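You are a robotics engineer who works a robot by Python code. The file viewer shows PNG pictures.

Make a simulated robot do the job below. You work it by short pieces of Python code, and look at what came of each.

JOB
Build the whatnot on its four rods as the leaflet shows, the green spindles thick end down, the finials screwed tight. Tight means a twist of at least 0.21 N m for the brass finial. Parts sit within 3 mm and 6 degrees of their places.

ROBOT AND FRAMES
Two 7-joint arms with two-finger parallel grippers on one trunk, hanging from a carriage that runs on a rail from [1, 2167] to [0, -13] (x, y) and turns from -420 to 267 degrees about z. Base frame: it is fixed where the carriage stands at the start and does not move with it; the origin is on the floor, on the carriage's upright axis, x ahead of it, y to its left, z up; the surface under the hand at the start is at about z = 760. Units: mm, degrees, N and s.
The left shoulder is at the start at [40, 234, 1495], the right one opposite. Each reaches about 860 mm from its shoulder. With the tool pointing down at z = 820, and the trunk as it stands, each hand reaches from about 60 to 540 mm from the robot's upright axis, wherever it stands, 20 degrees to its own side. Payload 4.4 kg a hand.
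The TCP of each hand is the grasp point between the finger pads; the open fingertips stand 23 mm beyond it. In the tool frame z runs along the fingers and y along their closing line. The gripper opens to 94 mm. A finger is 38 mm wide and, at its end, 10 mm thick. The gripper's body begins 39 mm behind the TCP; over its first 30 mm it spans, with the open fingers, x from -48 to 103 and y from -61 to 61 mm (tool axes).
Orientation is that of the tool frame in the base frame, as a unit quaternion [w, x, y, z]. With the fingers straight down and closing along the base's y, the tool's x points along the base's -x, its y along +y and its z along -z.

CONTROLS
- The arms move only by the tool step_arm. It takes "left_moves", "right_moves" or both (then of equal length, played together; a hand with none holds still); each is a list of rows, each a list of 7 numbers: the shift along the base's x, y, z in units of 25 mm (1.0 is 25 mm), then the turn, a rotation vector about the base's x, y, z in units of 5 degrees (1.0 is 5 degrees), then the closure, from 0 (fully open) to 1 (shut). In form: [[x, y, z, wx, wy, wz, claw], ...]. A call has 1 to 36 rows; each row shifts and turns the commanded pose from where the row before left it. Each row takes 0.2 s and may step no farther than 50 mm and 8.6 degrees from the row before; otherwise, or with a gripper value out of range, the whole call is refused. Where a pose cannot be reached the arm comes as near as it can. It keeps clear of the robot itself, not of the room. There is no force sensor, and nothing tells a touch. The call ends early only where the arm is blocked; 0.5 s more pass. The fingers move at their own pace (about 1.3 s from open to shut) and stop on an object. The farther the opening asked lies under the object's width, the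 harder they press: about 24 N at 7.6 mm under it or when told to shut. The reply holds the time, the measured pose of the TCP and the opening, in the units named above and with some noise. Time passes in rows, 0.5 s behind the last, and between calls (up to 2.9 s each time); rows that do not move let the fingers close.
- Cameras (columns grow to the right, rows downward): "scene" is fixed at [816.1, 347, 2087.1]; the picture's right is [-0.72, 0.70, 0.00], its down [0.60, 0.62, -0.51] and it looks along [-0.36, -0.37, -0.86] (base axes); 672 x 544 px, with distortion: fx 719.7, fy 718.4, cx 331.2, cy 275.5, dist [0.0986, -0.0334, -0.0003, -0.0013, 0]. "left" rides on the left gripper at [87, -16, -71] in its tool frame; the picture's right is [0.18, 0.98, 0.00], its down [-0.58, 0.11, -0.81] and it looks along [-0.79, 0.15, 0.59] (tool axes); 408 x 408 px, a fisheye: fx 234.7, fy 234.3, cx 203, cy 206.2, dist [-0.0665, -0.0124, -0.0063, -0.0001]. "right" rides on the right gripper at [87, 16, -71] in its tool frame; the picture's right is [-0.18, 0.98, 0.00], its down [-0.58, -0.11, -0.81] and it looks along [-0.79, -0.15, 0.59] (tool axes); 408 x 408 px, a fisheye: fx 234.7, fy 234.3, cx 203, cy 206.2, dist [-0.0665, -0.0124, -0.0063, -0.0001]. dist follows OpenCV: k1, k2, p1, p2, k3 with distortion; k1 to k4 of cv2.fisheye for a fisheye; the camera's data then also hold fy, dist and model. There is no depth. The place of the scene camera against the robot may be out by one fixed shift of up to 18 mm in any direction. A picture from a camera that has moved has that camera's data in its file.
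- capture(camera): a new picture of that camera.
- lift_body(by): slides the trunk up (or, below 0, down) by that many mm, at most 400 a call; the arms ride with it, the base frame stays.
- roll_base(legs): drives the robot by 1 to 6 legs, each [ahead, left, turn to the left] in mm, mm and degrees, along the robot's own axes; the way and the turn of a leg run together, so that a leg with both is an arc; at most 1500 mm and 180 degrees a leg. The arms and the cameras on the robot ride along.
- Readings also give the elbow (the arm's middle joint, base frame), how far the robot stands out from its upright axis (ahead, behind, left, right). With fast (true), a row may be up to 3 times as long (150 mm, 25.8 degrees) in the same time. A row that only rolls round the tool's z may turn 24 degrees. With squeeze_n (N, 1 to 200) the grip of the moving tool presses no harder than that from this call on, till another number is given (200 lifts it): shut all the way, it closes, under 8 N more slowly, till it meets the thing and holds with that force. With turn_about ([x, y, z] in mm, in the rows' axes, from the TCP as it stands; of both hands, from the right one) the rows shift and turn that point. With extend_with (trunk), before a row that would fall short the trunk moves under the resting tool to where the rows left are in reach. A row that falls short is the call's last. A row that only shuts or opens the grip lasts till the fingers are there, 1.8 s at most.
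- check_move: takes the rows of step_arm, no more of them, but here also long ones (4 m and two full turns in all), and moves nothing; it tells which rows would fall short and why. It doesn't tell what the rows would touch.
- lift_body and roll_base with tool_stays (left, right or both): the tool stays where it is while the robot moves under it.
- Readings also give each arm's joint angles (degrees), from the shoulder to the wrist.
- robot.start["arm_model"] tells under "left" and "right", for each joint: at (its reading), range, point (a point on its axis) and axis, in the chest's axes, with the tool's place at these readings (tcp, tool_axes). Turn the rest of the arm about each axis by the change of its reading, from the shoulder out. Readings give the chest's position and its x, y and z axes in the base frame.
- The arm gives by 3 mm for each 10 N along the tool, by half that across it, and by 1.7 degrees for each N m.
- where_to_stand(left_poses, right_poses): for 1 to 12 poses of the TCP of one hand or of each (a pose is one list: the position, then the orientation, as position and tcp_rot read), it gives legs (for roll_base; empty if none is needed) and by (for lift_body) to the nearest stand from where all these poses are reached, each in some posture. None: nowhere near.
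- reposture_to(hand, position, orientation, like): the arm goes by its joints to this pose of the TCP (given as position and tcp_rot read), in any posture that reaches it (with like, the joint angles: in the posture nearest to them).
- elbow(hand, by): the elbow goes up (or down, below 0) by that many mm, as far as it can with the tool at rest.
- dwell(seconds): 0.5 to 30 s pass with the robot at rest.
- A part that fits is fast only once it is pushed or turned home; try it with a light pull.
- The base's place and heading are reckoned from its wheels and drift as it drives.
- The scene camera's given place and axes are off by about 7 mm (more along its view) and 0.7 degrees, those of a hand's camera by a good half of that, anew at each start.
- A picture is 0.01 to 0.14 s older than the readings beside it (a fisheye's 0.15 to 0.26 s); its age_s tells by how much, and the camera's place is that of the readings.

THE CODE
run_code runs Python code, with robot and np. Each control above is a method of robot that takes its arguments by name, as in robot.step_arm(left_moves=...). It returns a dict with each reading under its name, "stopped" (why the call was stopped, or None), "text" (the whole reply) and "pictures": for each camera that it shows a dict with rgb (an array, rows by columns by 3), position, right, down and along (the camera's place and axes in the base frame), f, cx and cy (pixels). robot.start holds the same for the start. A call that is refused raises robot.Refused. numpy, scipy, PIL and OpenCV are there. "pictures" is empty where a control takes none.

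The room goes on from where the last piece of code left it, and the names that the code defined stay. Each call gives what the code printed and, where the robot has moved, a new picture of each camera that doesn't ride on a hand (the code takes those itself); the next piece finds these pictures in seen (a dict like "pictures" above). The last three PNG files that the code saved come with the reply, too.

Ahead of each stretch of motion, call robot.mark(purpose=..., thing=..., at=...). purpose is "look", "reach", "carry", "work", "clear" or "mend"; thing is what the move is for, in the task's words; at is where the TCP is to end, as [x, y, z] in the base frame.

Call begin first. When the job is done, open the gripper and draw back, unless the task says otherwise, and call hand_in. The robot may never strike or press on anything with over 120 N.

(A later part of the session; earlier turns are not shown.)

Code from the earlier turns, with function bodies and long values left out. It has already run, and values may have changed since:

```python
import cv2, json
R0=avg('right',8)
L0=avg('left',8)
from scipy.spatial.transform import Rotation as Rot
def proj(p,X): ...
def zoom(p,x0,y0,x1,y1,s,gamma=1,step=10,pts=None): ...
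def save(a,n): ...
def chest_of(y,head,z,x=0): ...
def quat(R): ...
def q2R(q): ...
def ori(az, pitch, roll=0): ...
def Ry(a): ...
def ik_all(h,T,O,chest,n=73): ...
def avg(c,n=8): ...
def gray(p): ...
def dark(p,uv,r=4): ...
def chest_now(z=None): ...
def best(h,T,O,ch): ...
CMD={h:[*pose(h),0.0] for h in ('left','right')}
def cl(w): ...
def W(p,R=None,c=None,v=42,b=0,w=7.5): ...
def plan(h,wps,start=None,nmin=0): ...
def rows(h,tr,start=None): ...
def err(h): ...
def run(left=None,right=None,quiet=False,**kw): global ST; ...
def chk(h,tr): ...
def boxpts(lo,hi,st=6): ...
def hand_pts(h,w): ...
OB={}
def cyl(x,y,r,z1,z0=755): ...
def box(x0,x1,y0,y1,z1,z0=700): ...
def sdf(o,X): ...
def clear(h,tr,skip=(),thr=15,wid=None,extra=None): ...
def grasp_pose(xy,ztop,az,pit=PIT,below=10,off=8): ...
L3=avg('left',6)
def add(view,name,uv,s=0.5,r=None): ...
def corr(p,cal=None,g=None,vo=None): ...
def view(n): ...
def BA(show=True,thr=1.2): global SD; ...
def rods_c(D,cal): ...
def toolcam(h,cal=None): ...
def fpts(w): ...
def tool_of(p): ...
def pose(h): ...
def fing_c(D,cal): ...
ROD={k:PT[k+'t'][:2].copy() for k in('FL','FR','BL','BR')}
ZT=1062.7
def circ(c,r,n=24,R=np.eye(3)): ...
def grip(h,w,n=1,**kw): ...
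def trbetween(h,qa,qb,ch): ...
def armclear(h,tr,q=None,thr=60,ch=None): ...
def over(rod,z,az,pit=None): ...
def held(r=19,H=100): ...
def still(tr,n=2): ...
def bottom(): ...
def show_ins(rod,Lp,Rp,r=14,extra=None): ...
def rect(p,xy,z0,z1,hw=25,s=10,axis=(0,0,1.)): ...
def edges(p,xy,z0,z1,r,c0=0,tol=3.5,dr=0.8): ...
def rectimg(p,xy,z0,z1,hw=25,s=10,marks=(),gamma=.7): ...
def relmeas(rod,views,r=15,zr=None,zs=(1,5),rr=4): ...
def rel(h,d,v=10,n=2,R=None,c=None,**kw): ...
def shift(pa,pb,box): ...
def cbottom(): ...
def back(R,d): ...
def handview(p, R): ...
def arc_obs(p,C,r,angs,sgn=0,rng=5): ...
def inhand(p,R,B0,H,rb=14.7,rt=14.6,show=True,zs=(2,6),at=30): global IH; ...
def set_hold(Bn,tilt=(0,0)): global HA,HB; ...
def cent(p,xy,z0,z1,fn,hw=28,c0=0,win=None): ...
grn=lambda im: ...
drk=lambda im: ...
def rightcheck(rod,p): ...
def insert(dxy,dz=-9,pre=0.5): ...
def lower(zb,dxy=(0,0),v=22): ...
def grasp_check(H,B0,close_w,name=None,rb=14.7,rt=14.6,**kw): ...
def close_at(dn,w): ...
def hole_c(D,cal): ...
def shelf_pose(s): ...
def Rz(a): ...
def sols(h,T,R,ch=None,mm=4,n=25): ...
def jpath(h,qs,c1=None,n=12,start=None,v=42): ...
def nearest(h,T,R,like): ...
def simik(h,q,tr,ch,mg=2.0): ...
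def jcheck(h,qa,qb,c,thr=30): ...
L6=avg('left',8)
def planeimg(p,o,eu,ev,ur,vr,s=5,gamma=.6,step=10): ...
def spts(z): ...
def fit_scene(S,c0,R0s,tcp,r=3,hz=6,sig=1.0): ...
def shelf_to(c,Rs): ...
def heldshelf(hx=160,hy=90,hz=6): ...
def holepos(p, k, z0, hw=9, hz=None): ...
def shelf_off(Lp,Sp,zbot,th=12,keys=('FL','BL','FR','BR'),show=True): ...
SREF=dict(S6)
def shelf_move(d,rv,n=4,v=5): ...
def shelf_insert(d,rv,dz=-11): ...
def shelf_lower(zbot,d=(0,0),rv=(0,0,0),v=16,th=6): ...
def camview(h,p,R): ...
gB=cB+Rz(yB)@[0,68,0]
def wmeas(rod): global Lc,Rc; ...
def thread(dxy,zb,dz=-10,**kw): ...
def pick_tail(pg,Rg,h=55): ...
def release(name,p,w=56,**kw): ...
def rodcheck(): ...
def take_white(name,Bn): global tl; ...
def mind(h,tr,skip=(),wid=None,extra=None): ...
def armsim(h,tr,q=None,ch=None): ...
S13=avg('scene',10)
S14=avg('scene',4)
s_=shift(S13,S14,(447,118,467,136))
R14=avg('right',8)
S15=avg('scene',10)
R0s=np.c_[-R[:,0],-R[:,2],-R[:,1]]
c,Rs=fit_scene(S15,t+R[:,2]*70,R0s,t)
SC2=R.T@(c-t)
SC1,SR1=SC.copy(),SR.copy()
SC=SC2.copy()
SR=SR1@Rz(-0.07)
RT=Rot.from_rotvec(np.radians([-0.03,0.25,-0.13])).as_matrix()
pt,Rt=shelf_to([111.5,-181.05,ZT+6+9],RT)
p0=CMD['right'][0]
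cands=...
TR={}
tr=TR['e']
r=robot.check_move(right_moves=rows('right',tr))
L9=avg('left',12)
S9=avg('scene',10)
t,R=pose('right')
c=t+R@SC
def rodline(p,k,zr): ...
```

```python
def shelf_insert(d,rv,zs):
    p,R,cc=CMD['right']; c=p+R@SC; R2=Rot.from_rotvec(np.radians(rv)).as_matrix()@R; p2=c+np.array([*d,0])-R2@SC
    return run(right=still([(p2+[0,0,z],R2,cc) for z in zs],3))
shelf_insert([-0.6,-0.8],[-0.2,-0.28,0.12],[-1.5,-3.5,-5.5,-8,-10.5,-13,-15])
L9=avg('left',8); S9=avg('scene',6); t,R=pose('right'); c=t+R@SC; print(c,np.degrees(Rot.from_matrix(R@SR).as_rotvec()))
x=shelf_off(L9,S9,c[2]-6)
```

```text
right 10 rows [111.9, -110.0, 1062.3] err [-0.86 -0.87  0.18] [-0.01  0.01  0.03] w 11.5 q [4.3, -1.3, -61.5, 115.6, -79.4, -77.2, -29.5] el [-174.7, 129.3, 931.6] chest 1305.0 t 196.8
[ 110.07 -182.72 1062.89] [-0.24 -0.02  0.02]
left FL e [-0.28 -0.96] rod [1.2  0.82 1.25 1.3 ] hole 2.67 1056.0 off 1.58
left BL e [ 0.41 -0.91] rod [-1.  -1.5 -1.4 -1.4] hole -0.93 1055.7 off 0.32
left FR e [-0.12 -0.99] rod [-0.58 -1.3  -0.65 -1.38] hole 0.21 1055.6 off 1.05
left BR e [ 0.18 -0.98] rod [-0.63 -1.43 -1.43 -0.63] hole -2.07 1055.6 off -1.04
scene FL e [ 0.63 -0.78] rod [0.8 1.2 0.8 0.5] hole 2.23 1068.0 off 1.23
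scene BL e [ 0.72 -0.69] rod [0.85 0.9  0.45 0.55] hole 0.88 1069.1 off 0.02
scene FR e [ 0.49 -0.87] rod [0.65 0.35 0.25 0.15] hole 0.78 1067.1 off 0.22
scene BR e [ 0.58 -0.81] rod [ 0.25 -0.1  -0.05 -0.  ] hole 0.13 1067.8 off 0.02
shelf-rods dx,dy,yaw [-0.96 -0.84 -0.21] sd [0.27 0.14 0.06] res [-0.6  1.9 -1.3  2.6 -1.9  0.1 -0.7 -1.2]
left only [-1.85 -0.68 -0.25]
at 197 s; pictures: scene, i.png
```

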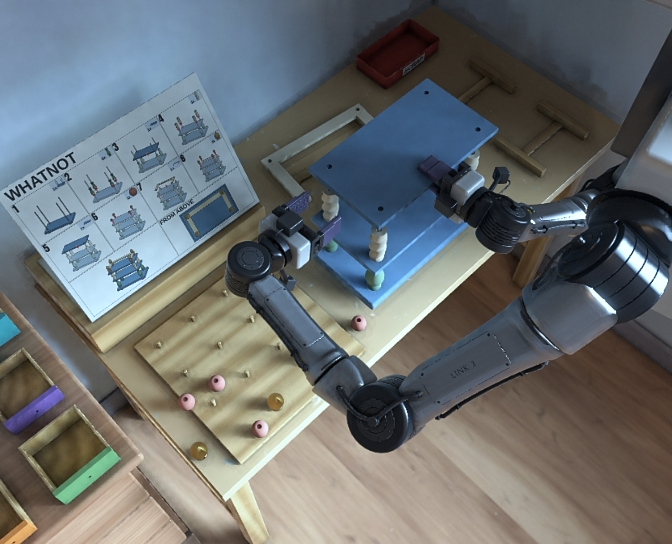

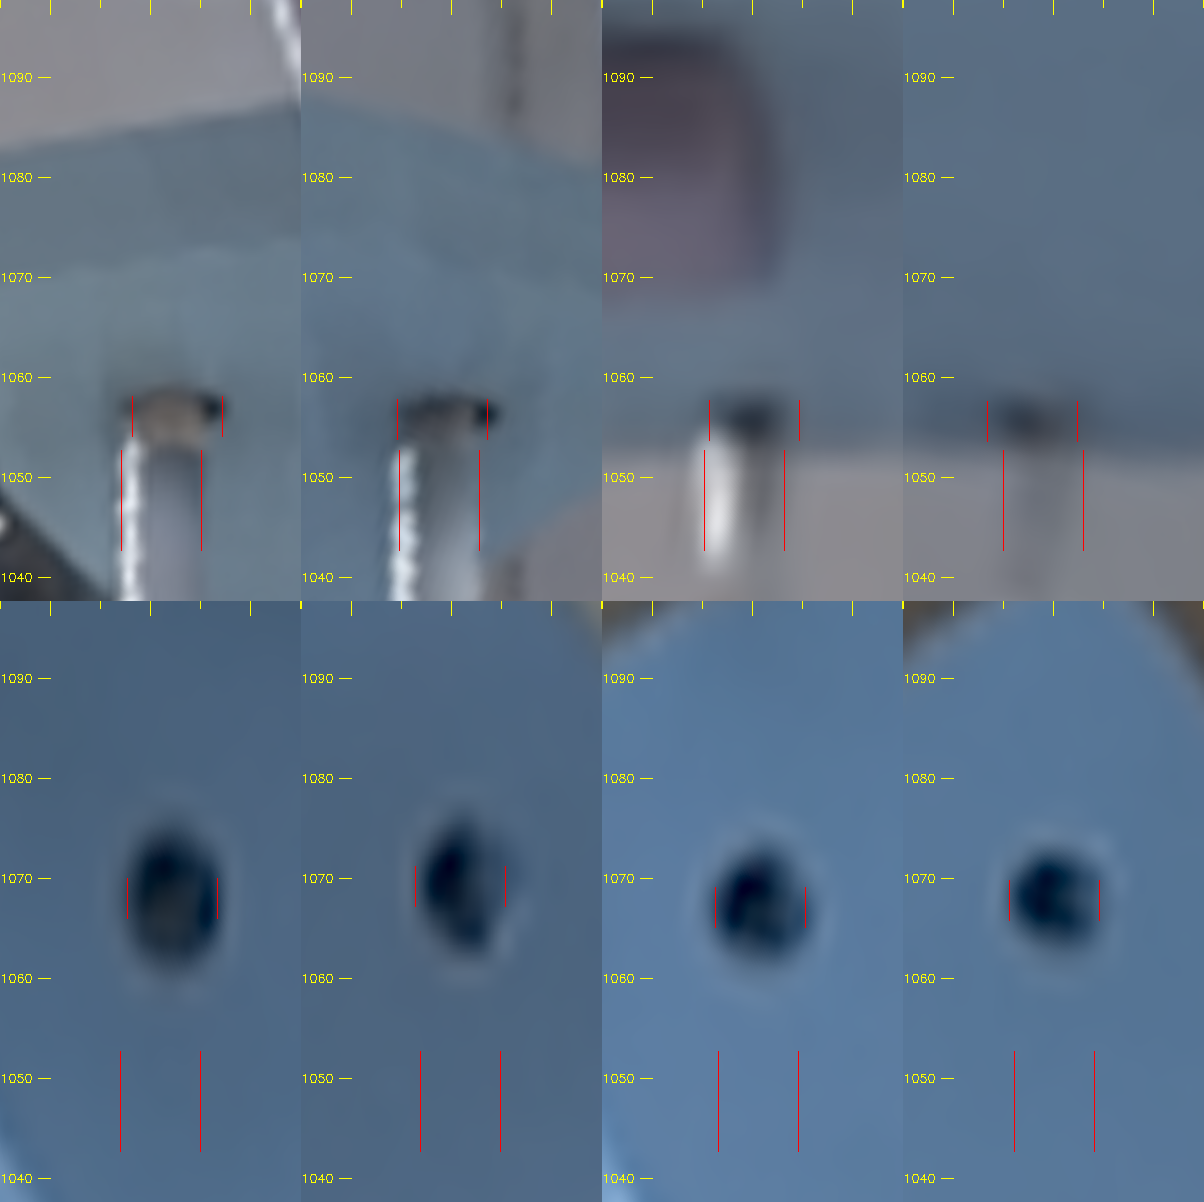

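```python
shelf_lower(1004,(0.6,0.5),(0,0,0.15),v=14)
L16=avg('left',8); S16=avg('scene',8); t,R=pose('right'); c=t+R@SC; print(c,np.degrees(Rot.from_matrix(R@SR).as_rotvec()))
save(zoom(L16,40,0,360,160,4,.6,pts=proj(corr(L16),[[*ROD[k],ZT] for k in ROD])),'l.png'); save(zoom(S16,290,60,520,320,4,.7),'s.png')
```

```text
arm: {} margins [ 69.  22.  85.  29.  82.  38. 143.] end q [  3.   1. -62. 109. -82. -76. -20.] elbow [-193.  135.  931.]
right 9 rows [112.1, -110.6, 1028.5] err [-0.87 -1.98 17.75] [-1.63 -0.16 -0.25] w 72.6 q [3.9, 0.8, -62.7, 110.5, -82.6, -76.8, -21.4] el [-193.3, 130.9, 932.6] chest 1305.1 t 198.7
[ 109.67 -182.76 1031.97] [-1.82 -0.15 -0.29]
at 204 s; pictures: scene, l.png, s.png
```

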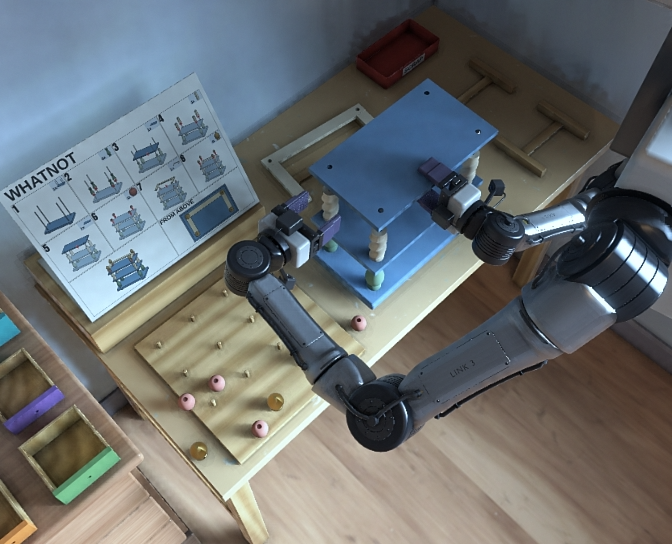

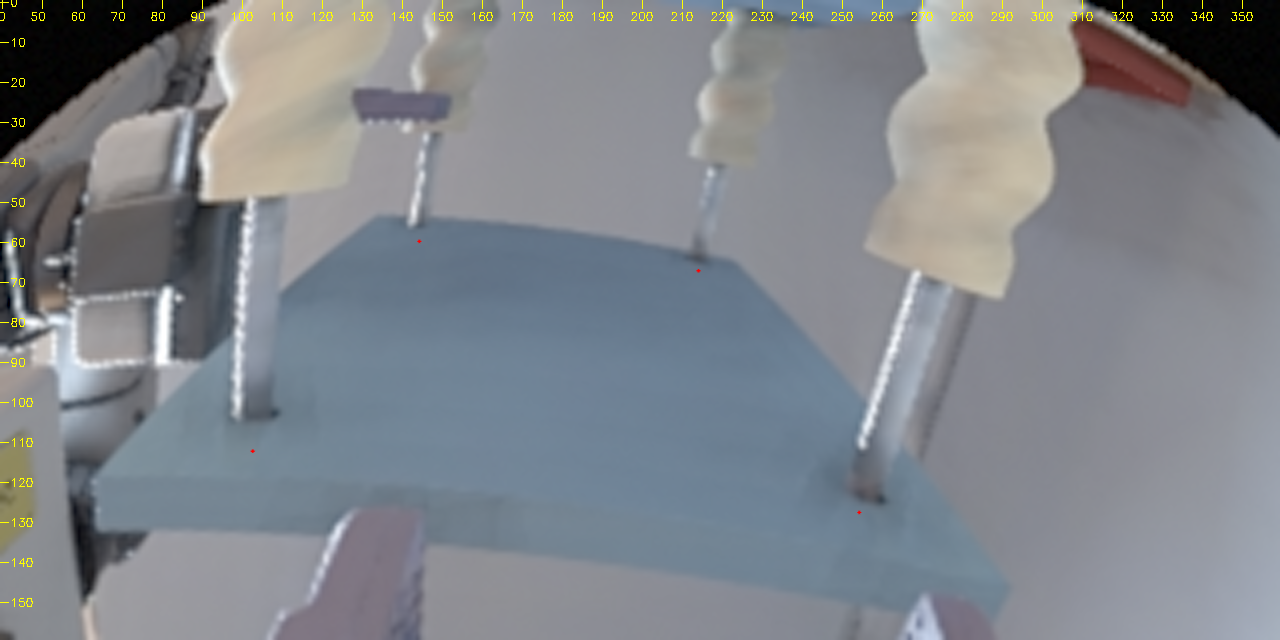

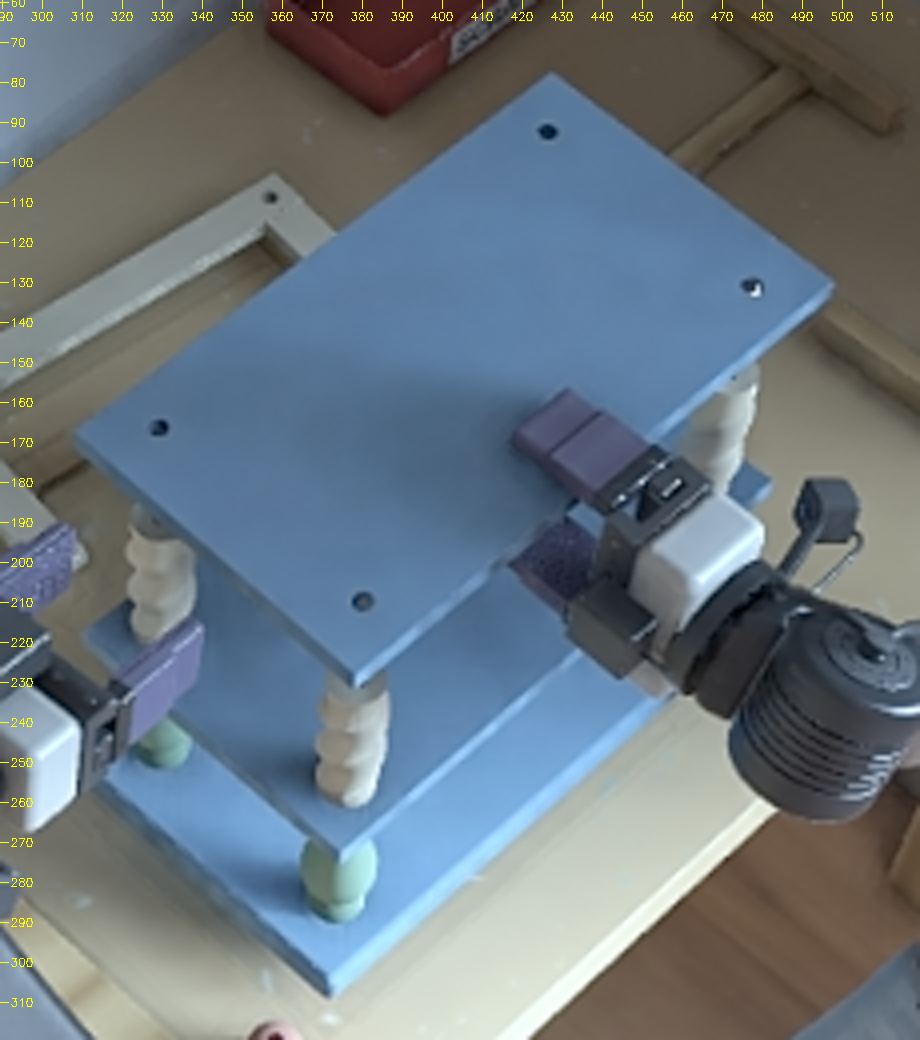

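```python
p,R,cc=CMD['right']; print(p,p+R@SC)
robot.mark(purpose='mend',thing='second shelf',at=[p[0],p[1],1062])
zs=np.r_[p[2]+12,p[2]+22,np.arange(p[2]+29,1061,6),1062]
run(right=still([(np.array([p[0],p[1],z]),R,cc) for z in zs],5))
L9=avg('left',10); S9=avg('scene',8); R15=avg('right',8); t,R=pose('right'); c=t+R@SC; print(c,np.degrees(Rot.from_matrix(R@SR).as_rotvec()))
x=shelf_off(L9,S9,c[2]-6)
save(np.hstack([zoom(R14,80,0,260,240,3,.7),zoom(R15,80,0,260,240,3,.7)]),'r.png')
```

```text
[ 114.2  -108.07 1009.81] [ 111.5  -181.35 1010.  ]
right 12 rows [113.0, -110.9, 1063.6] err [-0.6  -0.92  2.05] [ 0.62 -0.15 -0.35] w 11.8 q [4.2, -1.5, -61.4, 115.8, -79.1, -77.4, -29.8] el [-179.8, 129.3, 933.9] chest 1304.8 t 207.1
[ 110.45 -182.24 1063.43] [ 0.39 -0.18 -0.21]
left FL e [-0.28 -0.96] rod [0.55 0.05 0.35 0.55] hole 2.07 1056.8 off 1.72
left BL e [ 0.41 -0.91] rod [-0.7 -1.4 -0.6 -1.3] hole -1.02 1056.3 off -0.1
left FR e [-0.12 -0.99] rod [-0.9  -1.25 -0.8  -1.48] hole -0.65 1055.7 off 0.36
left BR e [ 0.18 -0.98] rod [-3.1 -3.1 -2.3 -2.3] hole -1.35 1054.2 off 1.58
scene FL e [ 0.63 -0.78] rod [0.8 1.2 0.8 0.5] hole 2.14 1067.9 off 1.13
scene BL e [ 0.72 -0.69] rod [0.85 0.9  0.45 0.55] hole 0.33 1068.1 off -0.53
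scene FR e [ 0.49 -0.87] rod [0.65 0.35 0.25 0.15] hole -0.19 1066.5 off -0.76
scene BR e [ 0.58 -0.81] rod [ 0.25 -0.1  -0.05 -0.  ] hole 0.04 1066.4 off -0.07
shelf-rods dx,dy,yaw [-1.64 -0.96 -0.11] sd [0.27 0.14 0.06] res [-0.6  2.4  1.1 -2.7 -3.2  0.3  1.8 -1.1]
left only [-2.32 -1.04  0.  ]
at 207 s; pictures: scene, i.png, r.png
```

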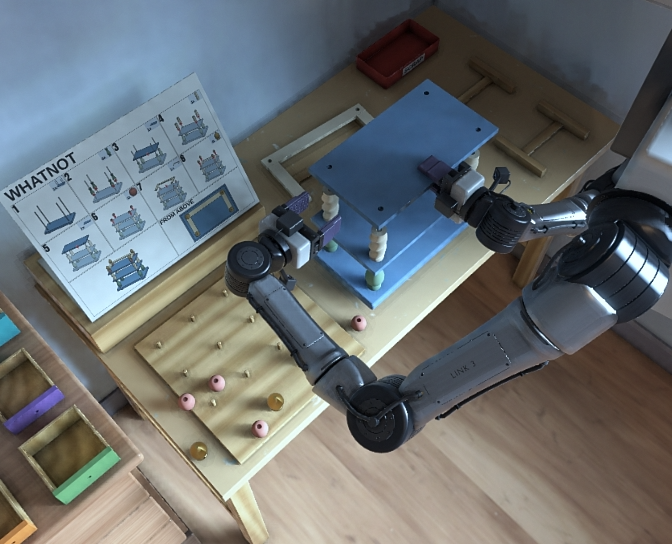

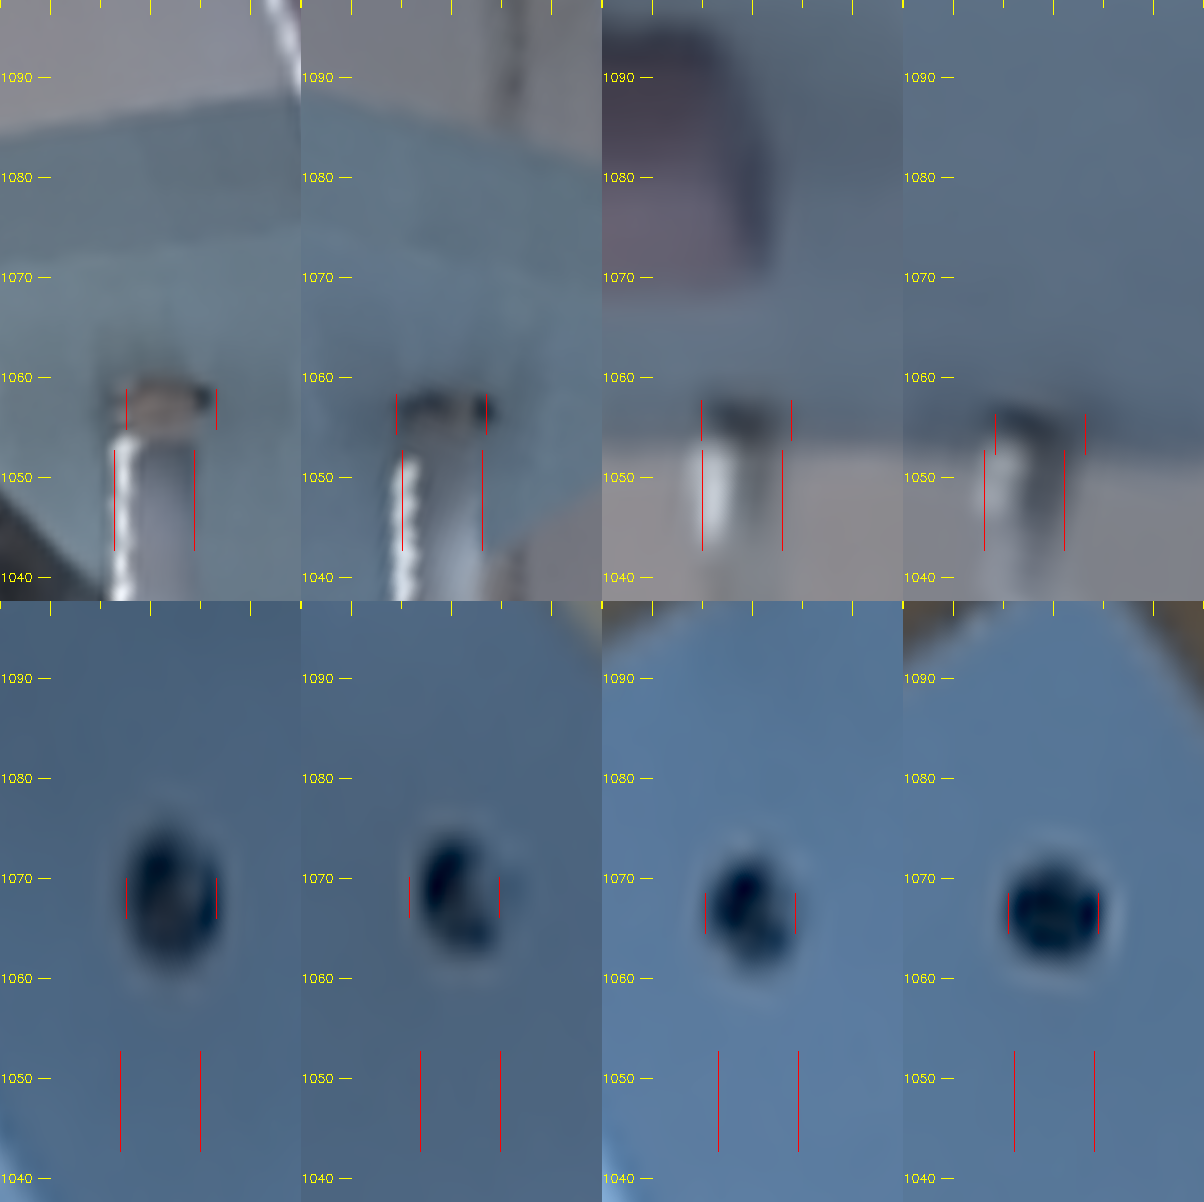

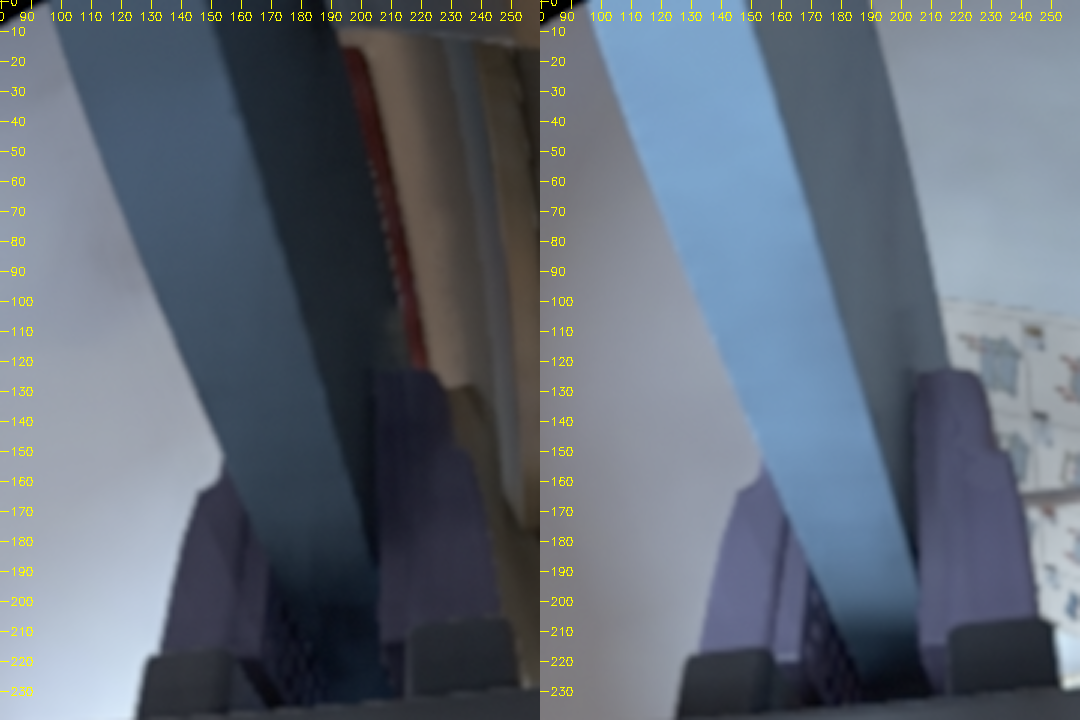

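```python
import inspect,time
robot.mark(purpose='mend',thing='second shelf: centre its holes on the rods',at=[115.2,-107.3,1062])
r=shelf_move((1.0,0.8,0),(-0.3,0,0.15))
p,R,cc=CMD['right']; c=p+R@SC; print(c)
L9=avg('left',8);S9=avg('scene',8)
x=shelf_off(L9,S9,c[2]-6)
save(L9['rgb'],'l.png')
```

```text
right 5 rows [112.9, -110.0, 1062.3] err [-1.67 -1.59  1.29] [ 0.54 -0.07 -0.16] w 11.8 q [4.2, -1.3, -61.6, 115.6, -79.3, -77.2, -29.4] el [-174.4, 127.9, 932.8] chest 1304.8 t 208.2
[ 112.5  -180.55 1062.19]
left FL e [-0.28 -0.96] rod [-0.23  0.57  0.15  0.2 ] hole 0.71 1054.4 off 0.6
left BL e [ 0.41 -0.91] rod [-1.5 -1.7 -1.5 -1.5] hole -1.98 1054.3 off -0.42
left FR e [-0.12 -0.99] rod [-1.2  -0.63 -1.43 -0.85] hole -0.42 1054.5 off 0.63
left BR e [ 0.18 -0.98] rod [-3.2  -3.1  -3.55 -2.8 ] hole -2.59 1053.7 off 0.63
scene FL e [ 0.63 -0.78] rod [0.8 1.2 0.8 0.5] hole 1.11 1065.7 off 0.11
scene BL e [ 0.72 -0.69] rod [0.85 0.9  0.45 0.55] hole 0.94 1066.1 off 0.08
scene FR e [ 0.49 -0.87] rod [0.65 0.35 0.25 0.15] hole -0.11 1065.6 off -0.67
scene BR e [ 0.58 -0.81] rod [ 0.25 -0.1  -0.05 -0.  ] hole 0.07 1065.6 off -0.05
shelf-rods dx,dy,yaw [-0.86 -0.32  0.02] sd [0.27 0.14 0.06] res [-0.4  1.6 -0.4 -0.9 -1.3 -1.4  1.6 -0.4]
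left only [-1.43 -0.41  0.11]
at 208 s; pictures: scene, i.png, l.png
```

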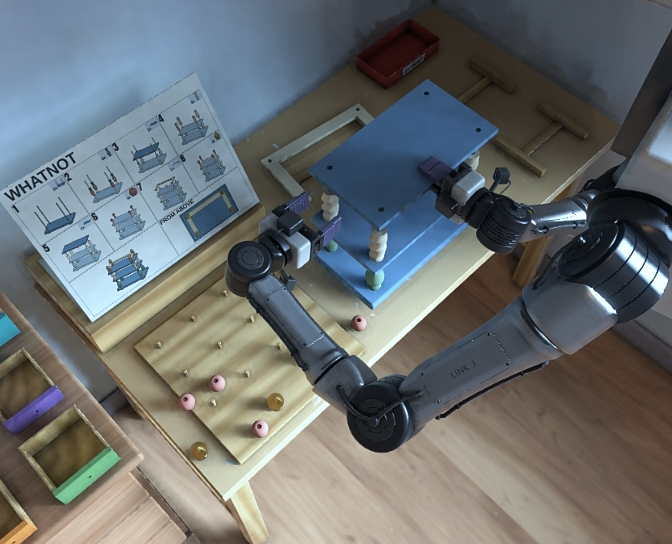

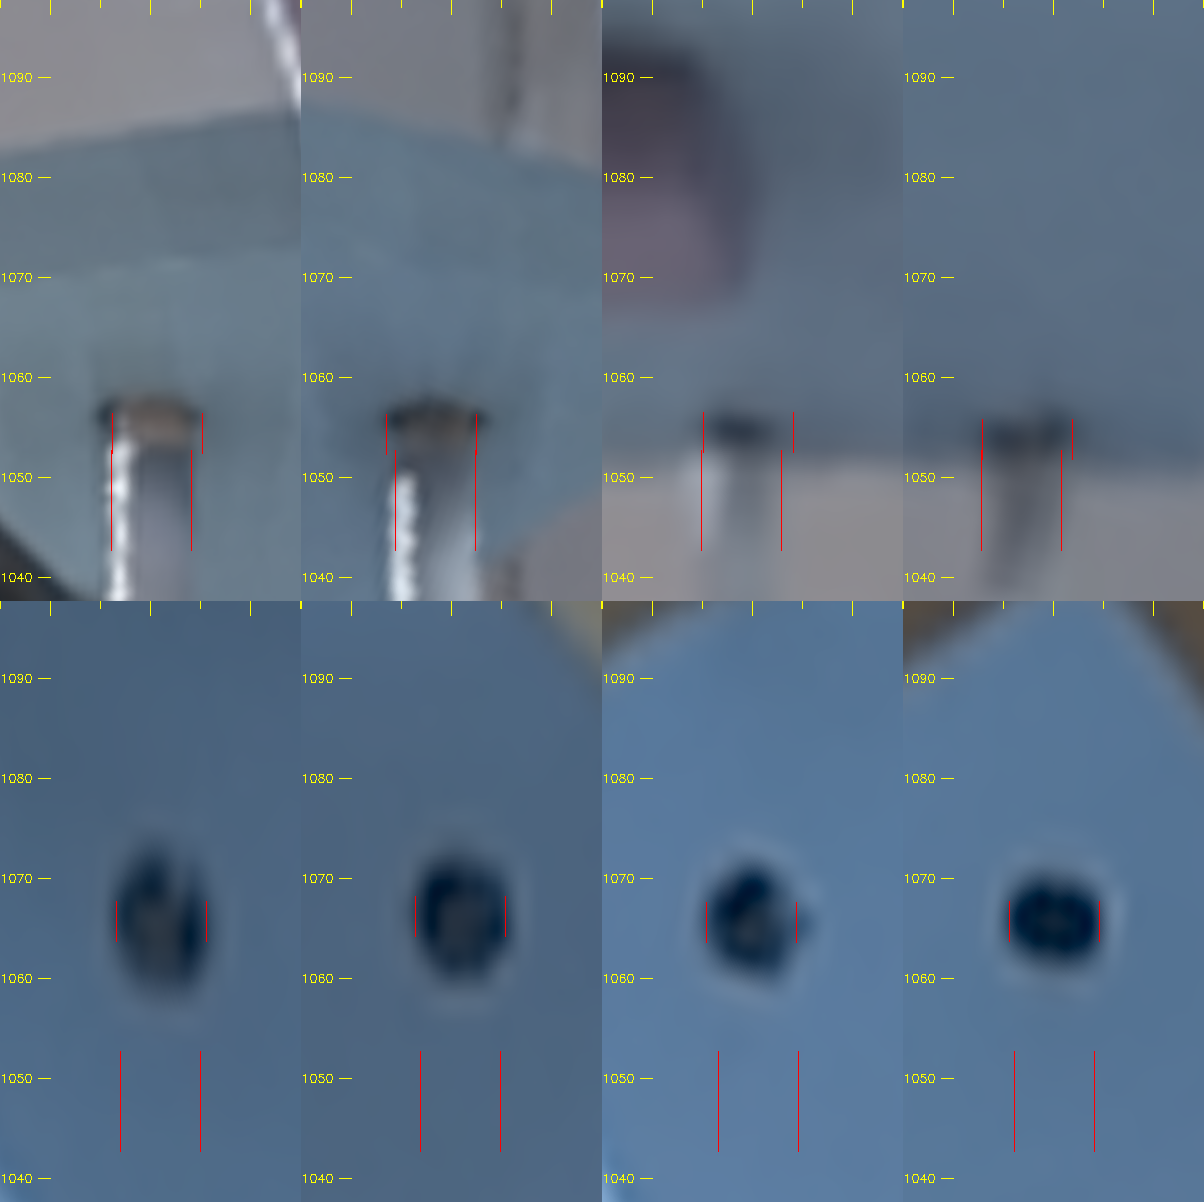

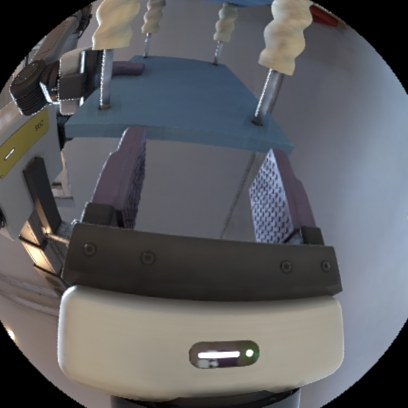

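```python
robot.mark(purpose='carry',thing='second shelf down the rods',at=[115.4,-107.2,1010])
r=shelf_move((0.2,0.1,-7),(0,0,0),n=3,v=3)
p,R,cc=CMD['right']; c=p+R@SC; print(c)
L9=avg('left',8);S9=avg('scene',8)
x=shelf_off(L9,S9,c[2]-7)
```

```text
right 7 rows [112.9, -108.9, 1058.4] err [-2.73 -0.61  5.28] [ 0.19 -0.1  -0.04] w 11.8 q [4.0, -1.0, -61.7, 115.1, -79.9, -77.0, -28.6] el [-176.9, 130.5, 935.0] chest 1304.9 t 209.7
[ 112.7  -180.45 1055.19]
left FL e [-0.28 -0.96] rod [-0.45  0.2  -0.3   0.25] hole 1.04 1050.7 off 1.18
left BL e [ 0.41 -0.91] rod [-0.68 -1.45 -0.7  -1.48] hole -1.95 1051.8 off -0.95
left FR e [-0.12 -0.99] rod [-1.93 -1.93 -1.13 -1.13] hole 0.02 1050.9 off 1.66
left BR e [ 0.18 -0.98] rod [-2.9 -3.2 -2.7 -2.6] hole 0.67 1052.5 off 3.56
scene FL e [ 0.63 -0.78] rod [0.8 1.2 0.8 0.5] hole 1.61 1062.9 off 0.63
scene BL e [ 0.72 -0.69] rod [0.85 0.9  0.45 0.55] hole 1.34 1063.7 off 0.5
scene FR e [ 0.49 -0.87] rod [0.65 0.35 0.25 0.15] hole -0.04 1062.3 off -0.57
scene BR e [ 0.58 -0.81] rod [ 0.25 -0.1  -0.05 -0.  ] hole 0.44 1063.3 off 0.33
shelf-rods dx,dy,yaw [-1.58 -1.06  0.24] sd [0.27 0.14 0.06] res [-0.8  4.4  0.3 -4.9 -4.  -3.1  3.1  0.6]
left only [-2.85 -1.37  0.56]
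at 210 s; pictures: scene, i.png
```

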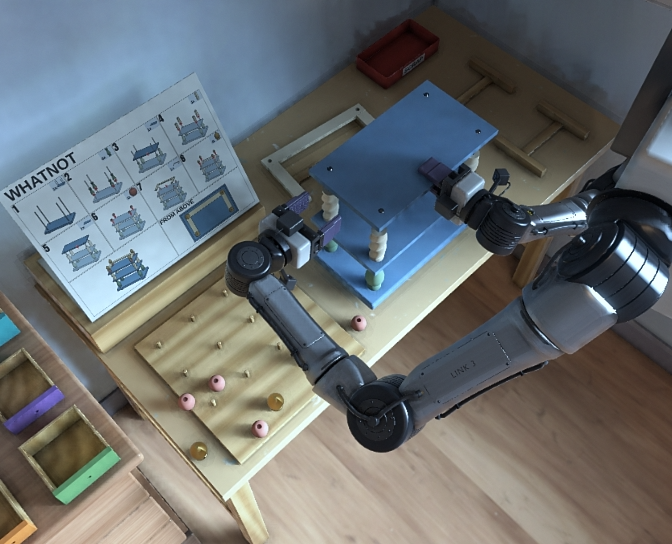

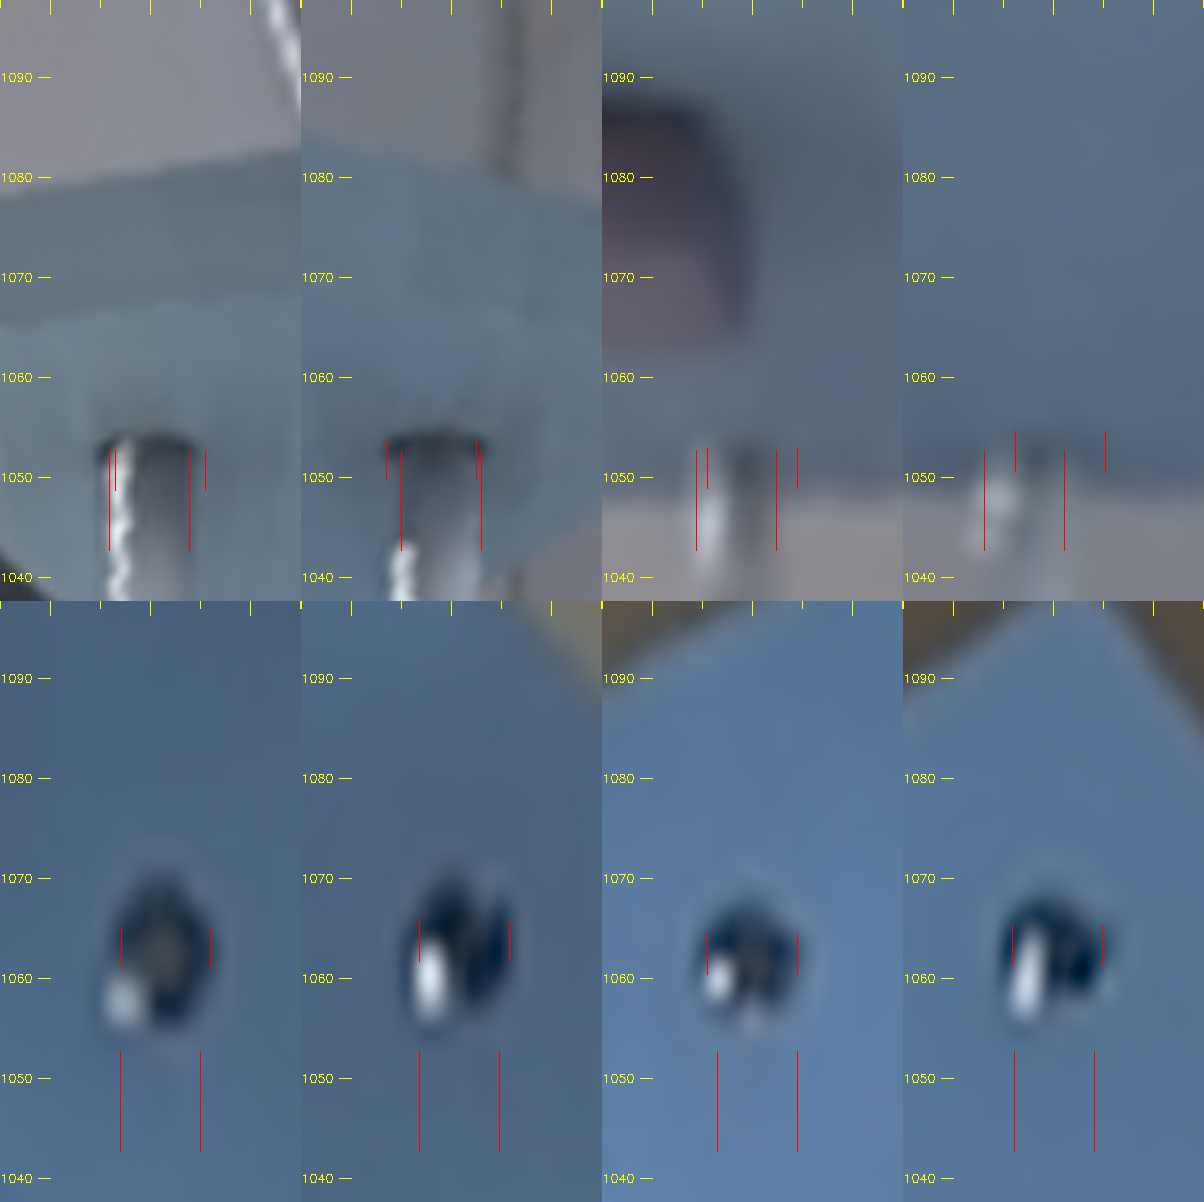

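```python
L10=avg('left',20);S10=avg('scene',20);R10=avg('right',12)
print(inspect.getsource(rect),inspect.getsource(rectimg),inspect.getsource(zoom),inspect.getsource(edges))
print(corr(R10)['position'],corr(L10)['position'],corr(S10)['position'])
save(cv2.resize(np.clip(R10['rgb'],0,255).astype(np.uint8),None,fx=3,fy=3,interpolation=cv2.INTER_CUBIC),'r.png')
save(cv2.resize(np.clip(L10['rgb'][:200],0,255).astype(np.uint8),None,fx=4,fy=4,interpolation=cv2.INTER_CUBIC),'l.png')
print(SC,SR)
```

```text
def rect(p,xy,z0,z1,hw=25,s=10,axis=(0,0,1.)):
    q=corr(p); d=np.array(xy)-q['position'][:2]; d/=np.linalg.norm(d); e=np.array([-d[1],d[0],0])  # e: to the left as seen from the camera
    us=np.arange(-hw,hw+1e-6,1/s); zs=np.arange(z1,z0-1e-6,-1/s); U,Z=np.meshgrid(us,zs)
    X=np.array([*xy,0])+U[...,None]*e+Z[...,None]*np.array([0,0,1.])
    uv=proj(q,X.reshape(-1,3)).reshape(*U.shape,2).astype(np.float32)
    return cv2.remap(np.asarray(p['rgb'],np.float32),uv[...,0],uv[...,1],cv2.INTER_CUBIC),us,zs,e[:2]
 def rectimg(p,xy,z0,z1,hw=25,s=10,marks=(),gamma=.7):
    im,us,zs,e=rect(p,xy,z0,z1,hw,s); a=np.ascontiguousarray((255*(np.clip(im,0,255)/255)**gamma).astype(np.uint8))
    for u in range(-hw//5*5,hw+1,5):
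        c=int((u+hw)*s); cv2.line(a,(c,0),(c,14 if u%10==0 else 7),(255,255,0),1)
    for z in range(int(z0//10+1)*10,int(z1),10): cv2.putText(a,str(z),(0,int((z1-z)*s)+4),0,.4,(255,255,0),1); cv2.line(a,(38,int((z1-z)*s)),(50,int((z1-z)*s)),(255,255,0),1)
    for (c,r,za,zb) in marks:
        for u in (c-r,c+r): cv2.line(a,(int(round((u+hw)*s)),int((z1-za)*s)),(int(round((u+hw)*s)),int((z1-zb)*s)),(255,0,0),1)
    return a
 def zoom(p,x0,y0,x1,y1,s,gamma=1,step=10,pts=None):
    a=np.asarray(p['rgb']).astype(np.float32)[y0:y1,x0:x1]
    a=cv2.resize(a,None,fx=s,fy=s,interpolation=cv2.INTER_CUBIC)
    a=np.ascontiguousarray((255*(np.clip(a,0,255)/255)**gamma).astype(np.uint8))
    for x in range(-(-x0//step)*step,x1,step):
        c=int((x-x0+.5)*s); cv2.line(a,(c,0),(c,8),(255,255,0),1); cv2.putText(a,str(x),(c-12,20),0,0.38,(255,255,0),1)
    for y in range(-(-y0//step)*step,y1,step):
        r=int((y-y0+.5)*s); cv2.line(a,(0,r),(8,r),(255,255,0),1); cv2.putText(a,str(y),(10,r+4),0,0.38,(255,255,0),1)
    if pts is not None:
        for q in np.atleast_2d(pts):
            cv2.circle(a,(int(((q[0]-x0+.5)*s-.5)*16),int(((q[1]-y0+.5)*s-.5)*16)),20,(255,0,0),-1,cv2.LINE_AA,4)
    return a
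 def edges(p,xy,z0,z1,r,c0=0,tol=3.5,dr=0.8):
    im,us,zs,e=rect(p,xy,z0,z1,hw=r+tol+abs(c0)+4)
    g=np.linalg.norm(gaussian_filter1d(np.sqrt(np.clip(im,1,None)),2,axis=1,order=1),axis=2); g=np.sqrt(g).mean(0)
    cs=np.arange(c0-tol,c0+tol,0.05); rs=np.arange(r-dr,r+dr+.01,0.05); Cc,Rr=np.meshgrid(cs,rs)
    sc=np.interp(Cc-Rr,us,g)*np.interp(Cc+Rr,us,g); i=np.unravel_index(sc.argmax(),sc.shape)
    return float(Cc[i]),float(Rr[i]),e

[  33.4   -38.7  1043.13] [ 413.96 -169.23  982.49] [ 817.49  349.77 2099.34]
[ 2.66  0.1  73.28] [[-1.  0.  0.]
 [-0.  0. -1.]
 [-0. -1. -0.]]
at 210 s; pictures: r.png, l.png
```

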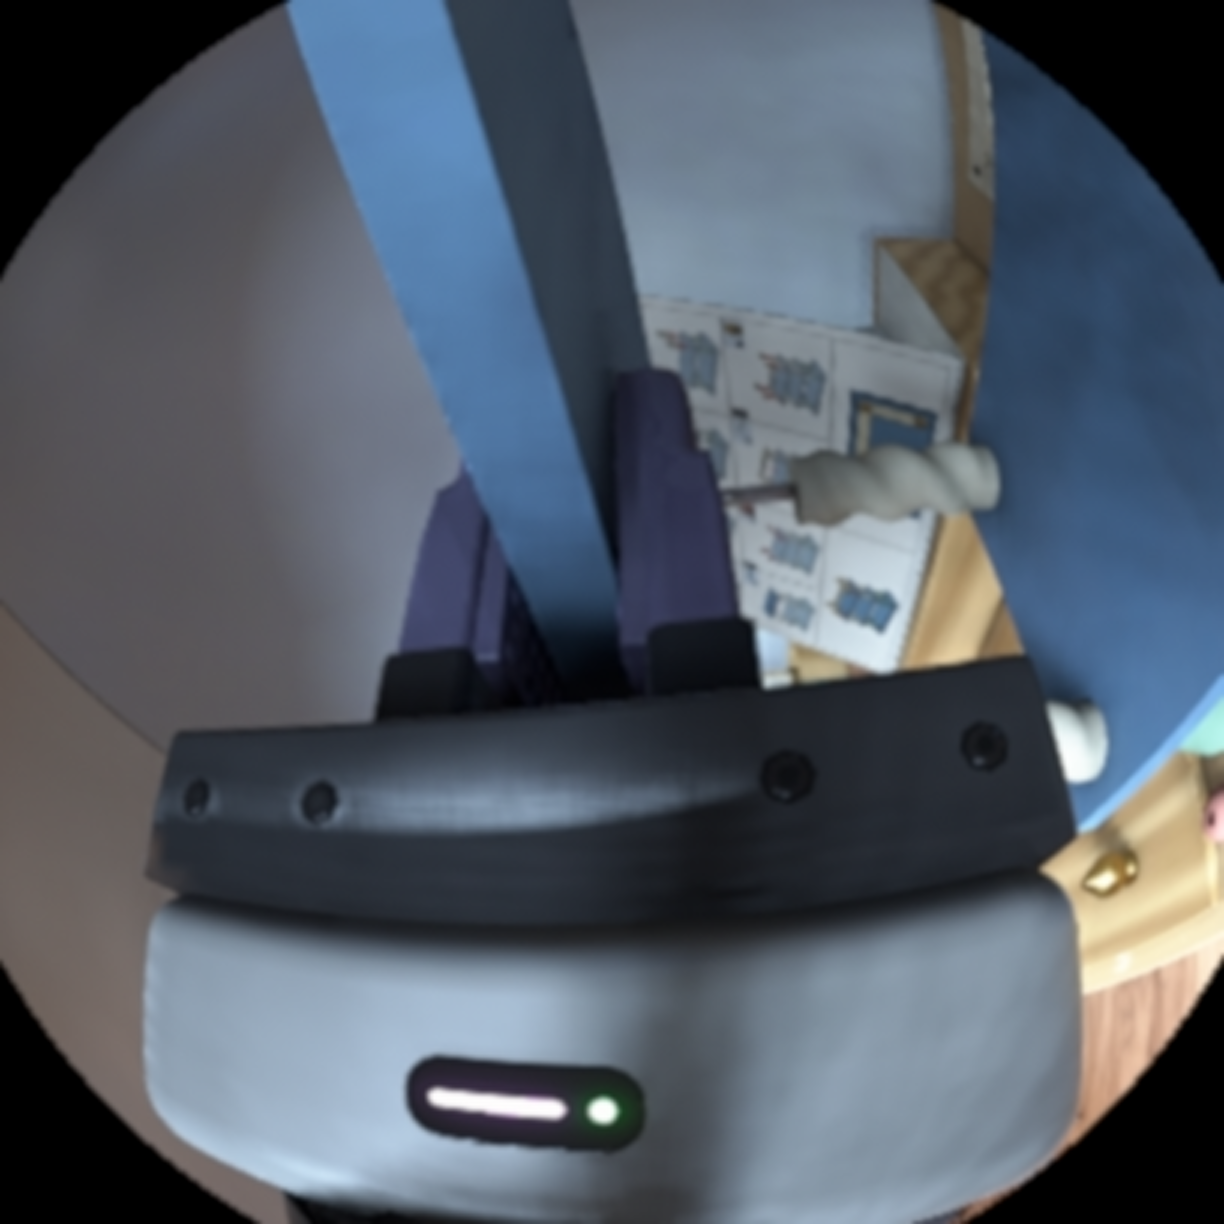

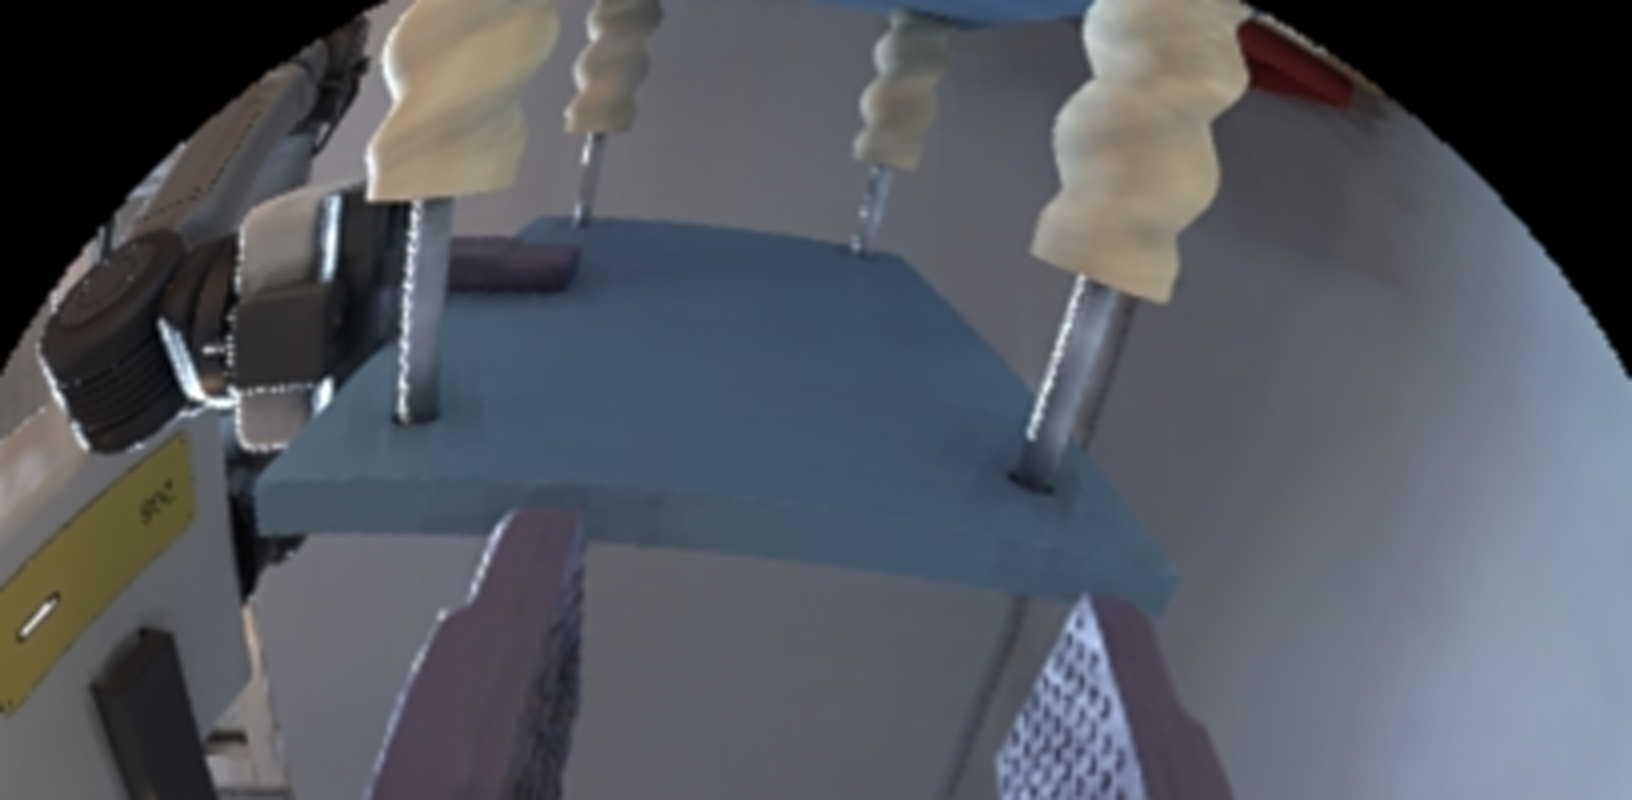

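```python
pics={k:v for k,v in list(globals().items()) if isinstance(v,dict) and 'rgb' in v and 'cam' in v}
for k,v in pics.items():
    q=corr(v); ds={r:int(np.linalg.norm(np.array([*ROD[r],ZT])-q['position'])) for r in ROD}
    if v['cam']!='scene': print(k,v['cam'],q['position'].round(),ds)
print([k for k,v in pics.items() if v['cam']=='scene'])
```

```text
R0 right [ 240. -356. 1156.] {'FL': 255, 'FR': 365, 'BL': 142, 'BR': 297}
L0 left [ 357.  -84. 1150.] {'FL': 150, 'FR': 388, 'BL': 220, 'BR': 420}
R1 right [ 295. -392. 1243.] {'FL': 332, 'FR': 454, 'BL': 237, 'BR': 390}
R2 right [-321. -117. 1242.] {'FL': 588, 'FR': 350, 'BL': 603, 'BR': 374}
L2 left [ 357.  -83. 1149.] {'FL': 150, 'FR': 389, 'BL': 221, 'BR': 421}
L3 left [ 374. -201. 1096.] {'FL': 160, 'FR': 404, 'BL': 146, 'BR': 398}
L4 left [ 375. -200.  908.] {'FL': 220, 'FR': 431, 'BL': 210, 'BR': 426}
R4 right [-321. -117. 1053.] {'FL': 560, 'FR': 300, 'BL': 575, 'BR': 328}
L5 left [ 374. -200.  908.] {'FL': 220, 'FR': 431, 'BL': 211, 'BR': 426}
R5 right [-321. -117. 1052.] {'FL': 560, 'FR': 300, 'BL': 575, 'BR': 328}
La left [ 376. -225.  838.] {'FL': 283, 'FR': 468, 'BL': 263, 'BR': 456}
Lb left [ 376. -225.  838.] {'FL': 283, 'FR': 467, 'BL': 263, 'BR': 456}
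Lc left [ 320.  -31. 1127.] {'FL': 134, 'FR': 357, 'BL': 240, 'BR': 408}
Rc right [-152.  116.  918.] {'FL': 479, 'FR': 305, 'BL': 554, 'BR': 413}
Ld left [ 299. -150. 1126.] {'FL': 92, 'FR': 327, 'BL': 131, 'BR': 340}
Rd right [-322. -117. 1053.] {'FL': 561, 'FR': 301, 'BL': 576, 'BR': 328}
Le left [ 300. -149.  873.] {'FL': 201, 'FR': 373, 'BL': 222, 'BR': 385}
Re right [-322. -117. 1053.] {'FL': 561, 'FR': 301, 'BL': 576, 'BR': 328}
Lf left [ 427. -202.  902.] {'FL': 260, 'FR': 482, 'BL': 251, 'BR': 477}
Lg left [ 589. -138.  831.] {'FL': 419, 'FR': 652, 'BL': 433, 'BR': 661}
Lh left [367. -92. 820.] {'FL': 275, 'FR': 458, 'BL': 315, 'BR': 483}
Lc2 left [ 302. -149. 1135.] {'FL': 99, 'FR': 331, 'BL': 137, 'BR': 344}
Lr left [ 31. -14. 871.] {'FL': 301, 'FR': 224, 'BL': 367, 'BR': 307}
Lc3 left [  33.  -13. 1135.] {'FL': 243, 'FR': 137, 'BL': 321, 'BR': 251}
Lc4 left [ 322.  -34. 1134.] {'FL': 137, 'FR': 359, 'BL': 240, 'BR': 409}
cam left [ 416. -167.  985.] {'FL': 198, 'FR': 445, 'BL': 208, 'BR': 450}
R6 right [-421.   89.  812.] {'FL': 736, 'FR': 516, 'BL': 782, 'BR': 580}
L6 left [ 416. -167.  983.] {'FL': 199, 'FR': 445, 'BL': 209, 'BR': 450}
R7 right [-421.    9.  807.] {'FL': 719, 'FR': 491, 'BL': 753, 'BR': 540}
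R8 right [-421.    9.  805.] {'FL': 720, 'FR': 492, 'BL': 754, 'BR': 541}
L9 left [ 414. -169.  982.] {'FL': 198, 'FR': 444, 'BL': 207, 'BR': 448}
R9 right [  32.  -43. 1062.] {'FL': 221, 'FR': 91, 'BL': 292, 'BR': 212}
R10 right [  33.  -39. 1043.] {'FL': 222, 'FR': 97, 'BL': 294, 'BR': 217}
R11 right [ 35. -40. 891.] {'FL': 279, 'FR': 196, 'BL': 339, 'BR': 275}
R12 right [-152.  116.  918.] {'FL': 479, 'FR': 305, 'BL': 554, 'BR': 413}
RREF right [-152.  116.  918.] {'FL': 479, 'FR': 305, 'BL': 554, 'BR': 413}
R13 right [-420. -148.  811.] {'FL': 707, 'FR': 473, 'BL': 713, 'BR': 483}
L13 left [ 413. -170.  983.] {'FL': 197, 'FR': 443, 'BL': 206, 'BR': 447}
R14 right [-417. -205.  810.] {'FL': 709, 'FR': 478, 'BL': 705, 'BR': 472}
L16 left [ 415. -171.  984.] {'FL': 199, 'FR': 445, 'BL': 207, 'BR': 449}
R15 right [  35.  -39. 1048.] {'FL': 219, 'FR': 97, 'BL': 293, 'BR': 216}
L10 left [ 414. -169.  982.] {'FL': 198, 'FR': 444, 'BL': 207, 'BR': 448}
['S0', 'S2', 'S3', 'S4', 'Sc', 'Se', 'Sf', 'S6', 'S7', 'S8', 'S9', 'SREF', 'S10', 'S11', 'Sx', 'S13', 'S14', 'S15', 'S16']
at 210 s; pictures: none, as the robot has not moved
```

```python
ims=[rectimg(p,ROD[k],1035,1072,hw=10,s=16) for p,k in ((L6,'FL'),(L6,'BL'),(L3,'FL'),(L3,'BL'),(L0,'FL'))]
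ims2=[rectimg(p,ROD[k],1035,1072,hw=10,s=16) for p,k in ((L10,'FL'),(L10,'BL'),(L16,'FL'),(L16,'BL'),(R0,'BL'))]
save(np.vstack([np.hstack(ims),np.hstack(ims2)]),'i.png')
def flat(p,xy,z,hw=12,s=14,gamma=.7):
    q=corr(p); us=np.arange(-hw,hw+1e-6,1/s); X,Y=np.meshgrid(xy[0]+us,xy[1]-us)
    uv=proj(q,np.c_[X.ravel(),Y.ravel(),np.full(X.size,z)]).reshape(*X.shape,2).astype(np.float32)
    im=cv2.remap(np.asarray(p['rgb'],np.float32),uv[...,0],uv[...,1],cv2.INTER_CUBIC); a=np.ascontiguousarray((255*(np.clip(im,0,255)/255)**gamma).astype(np.uint8))
    for r in (4,5): cv2.circle(a,(int(hw*s),int(hw*s)),int(r*s),(255,0,0),1)
    return a
save(np.vstack([np.hstack([flat(S10,ROD[k],1064.5) for k in ROD]),np.hstack([flat(SREF,ROD[k],1062.7) for k in ROD])]),'j.png'); print(list(ROD))
```

```text
['FL', 'FR', 'BL', 'BR']
at 210 s; pictures: i.png, j.png
```

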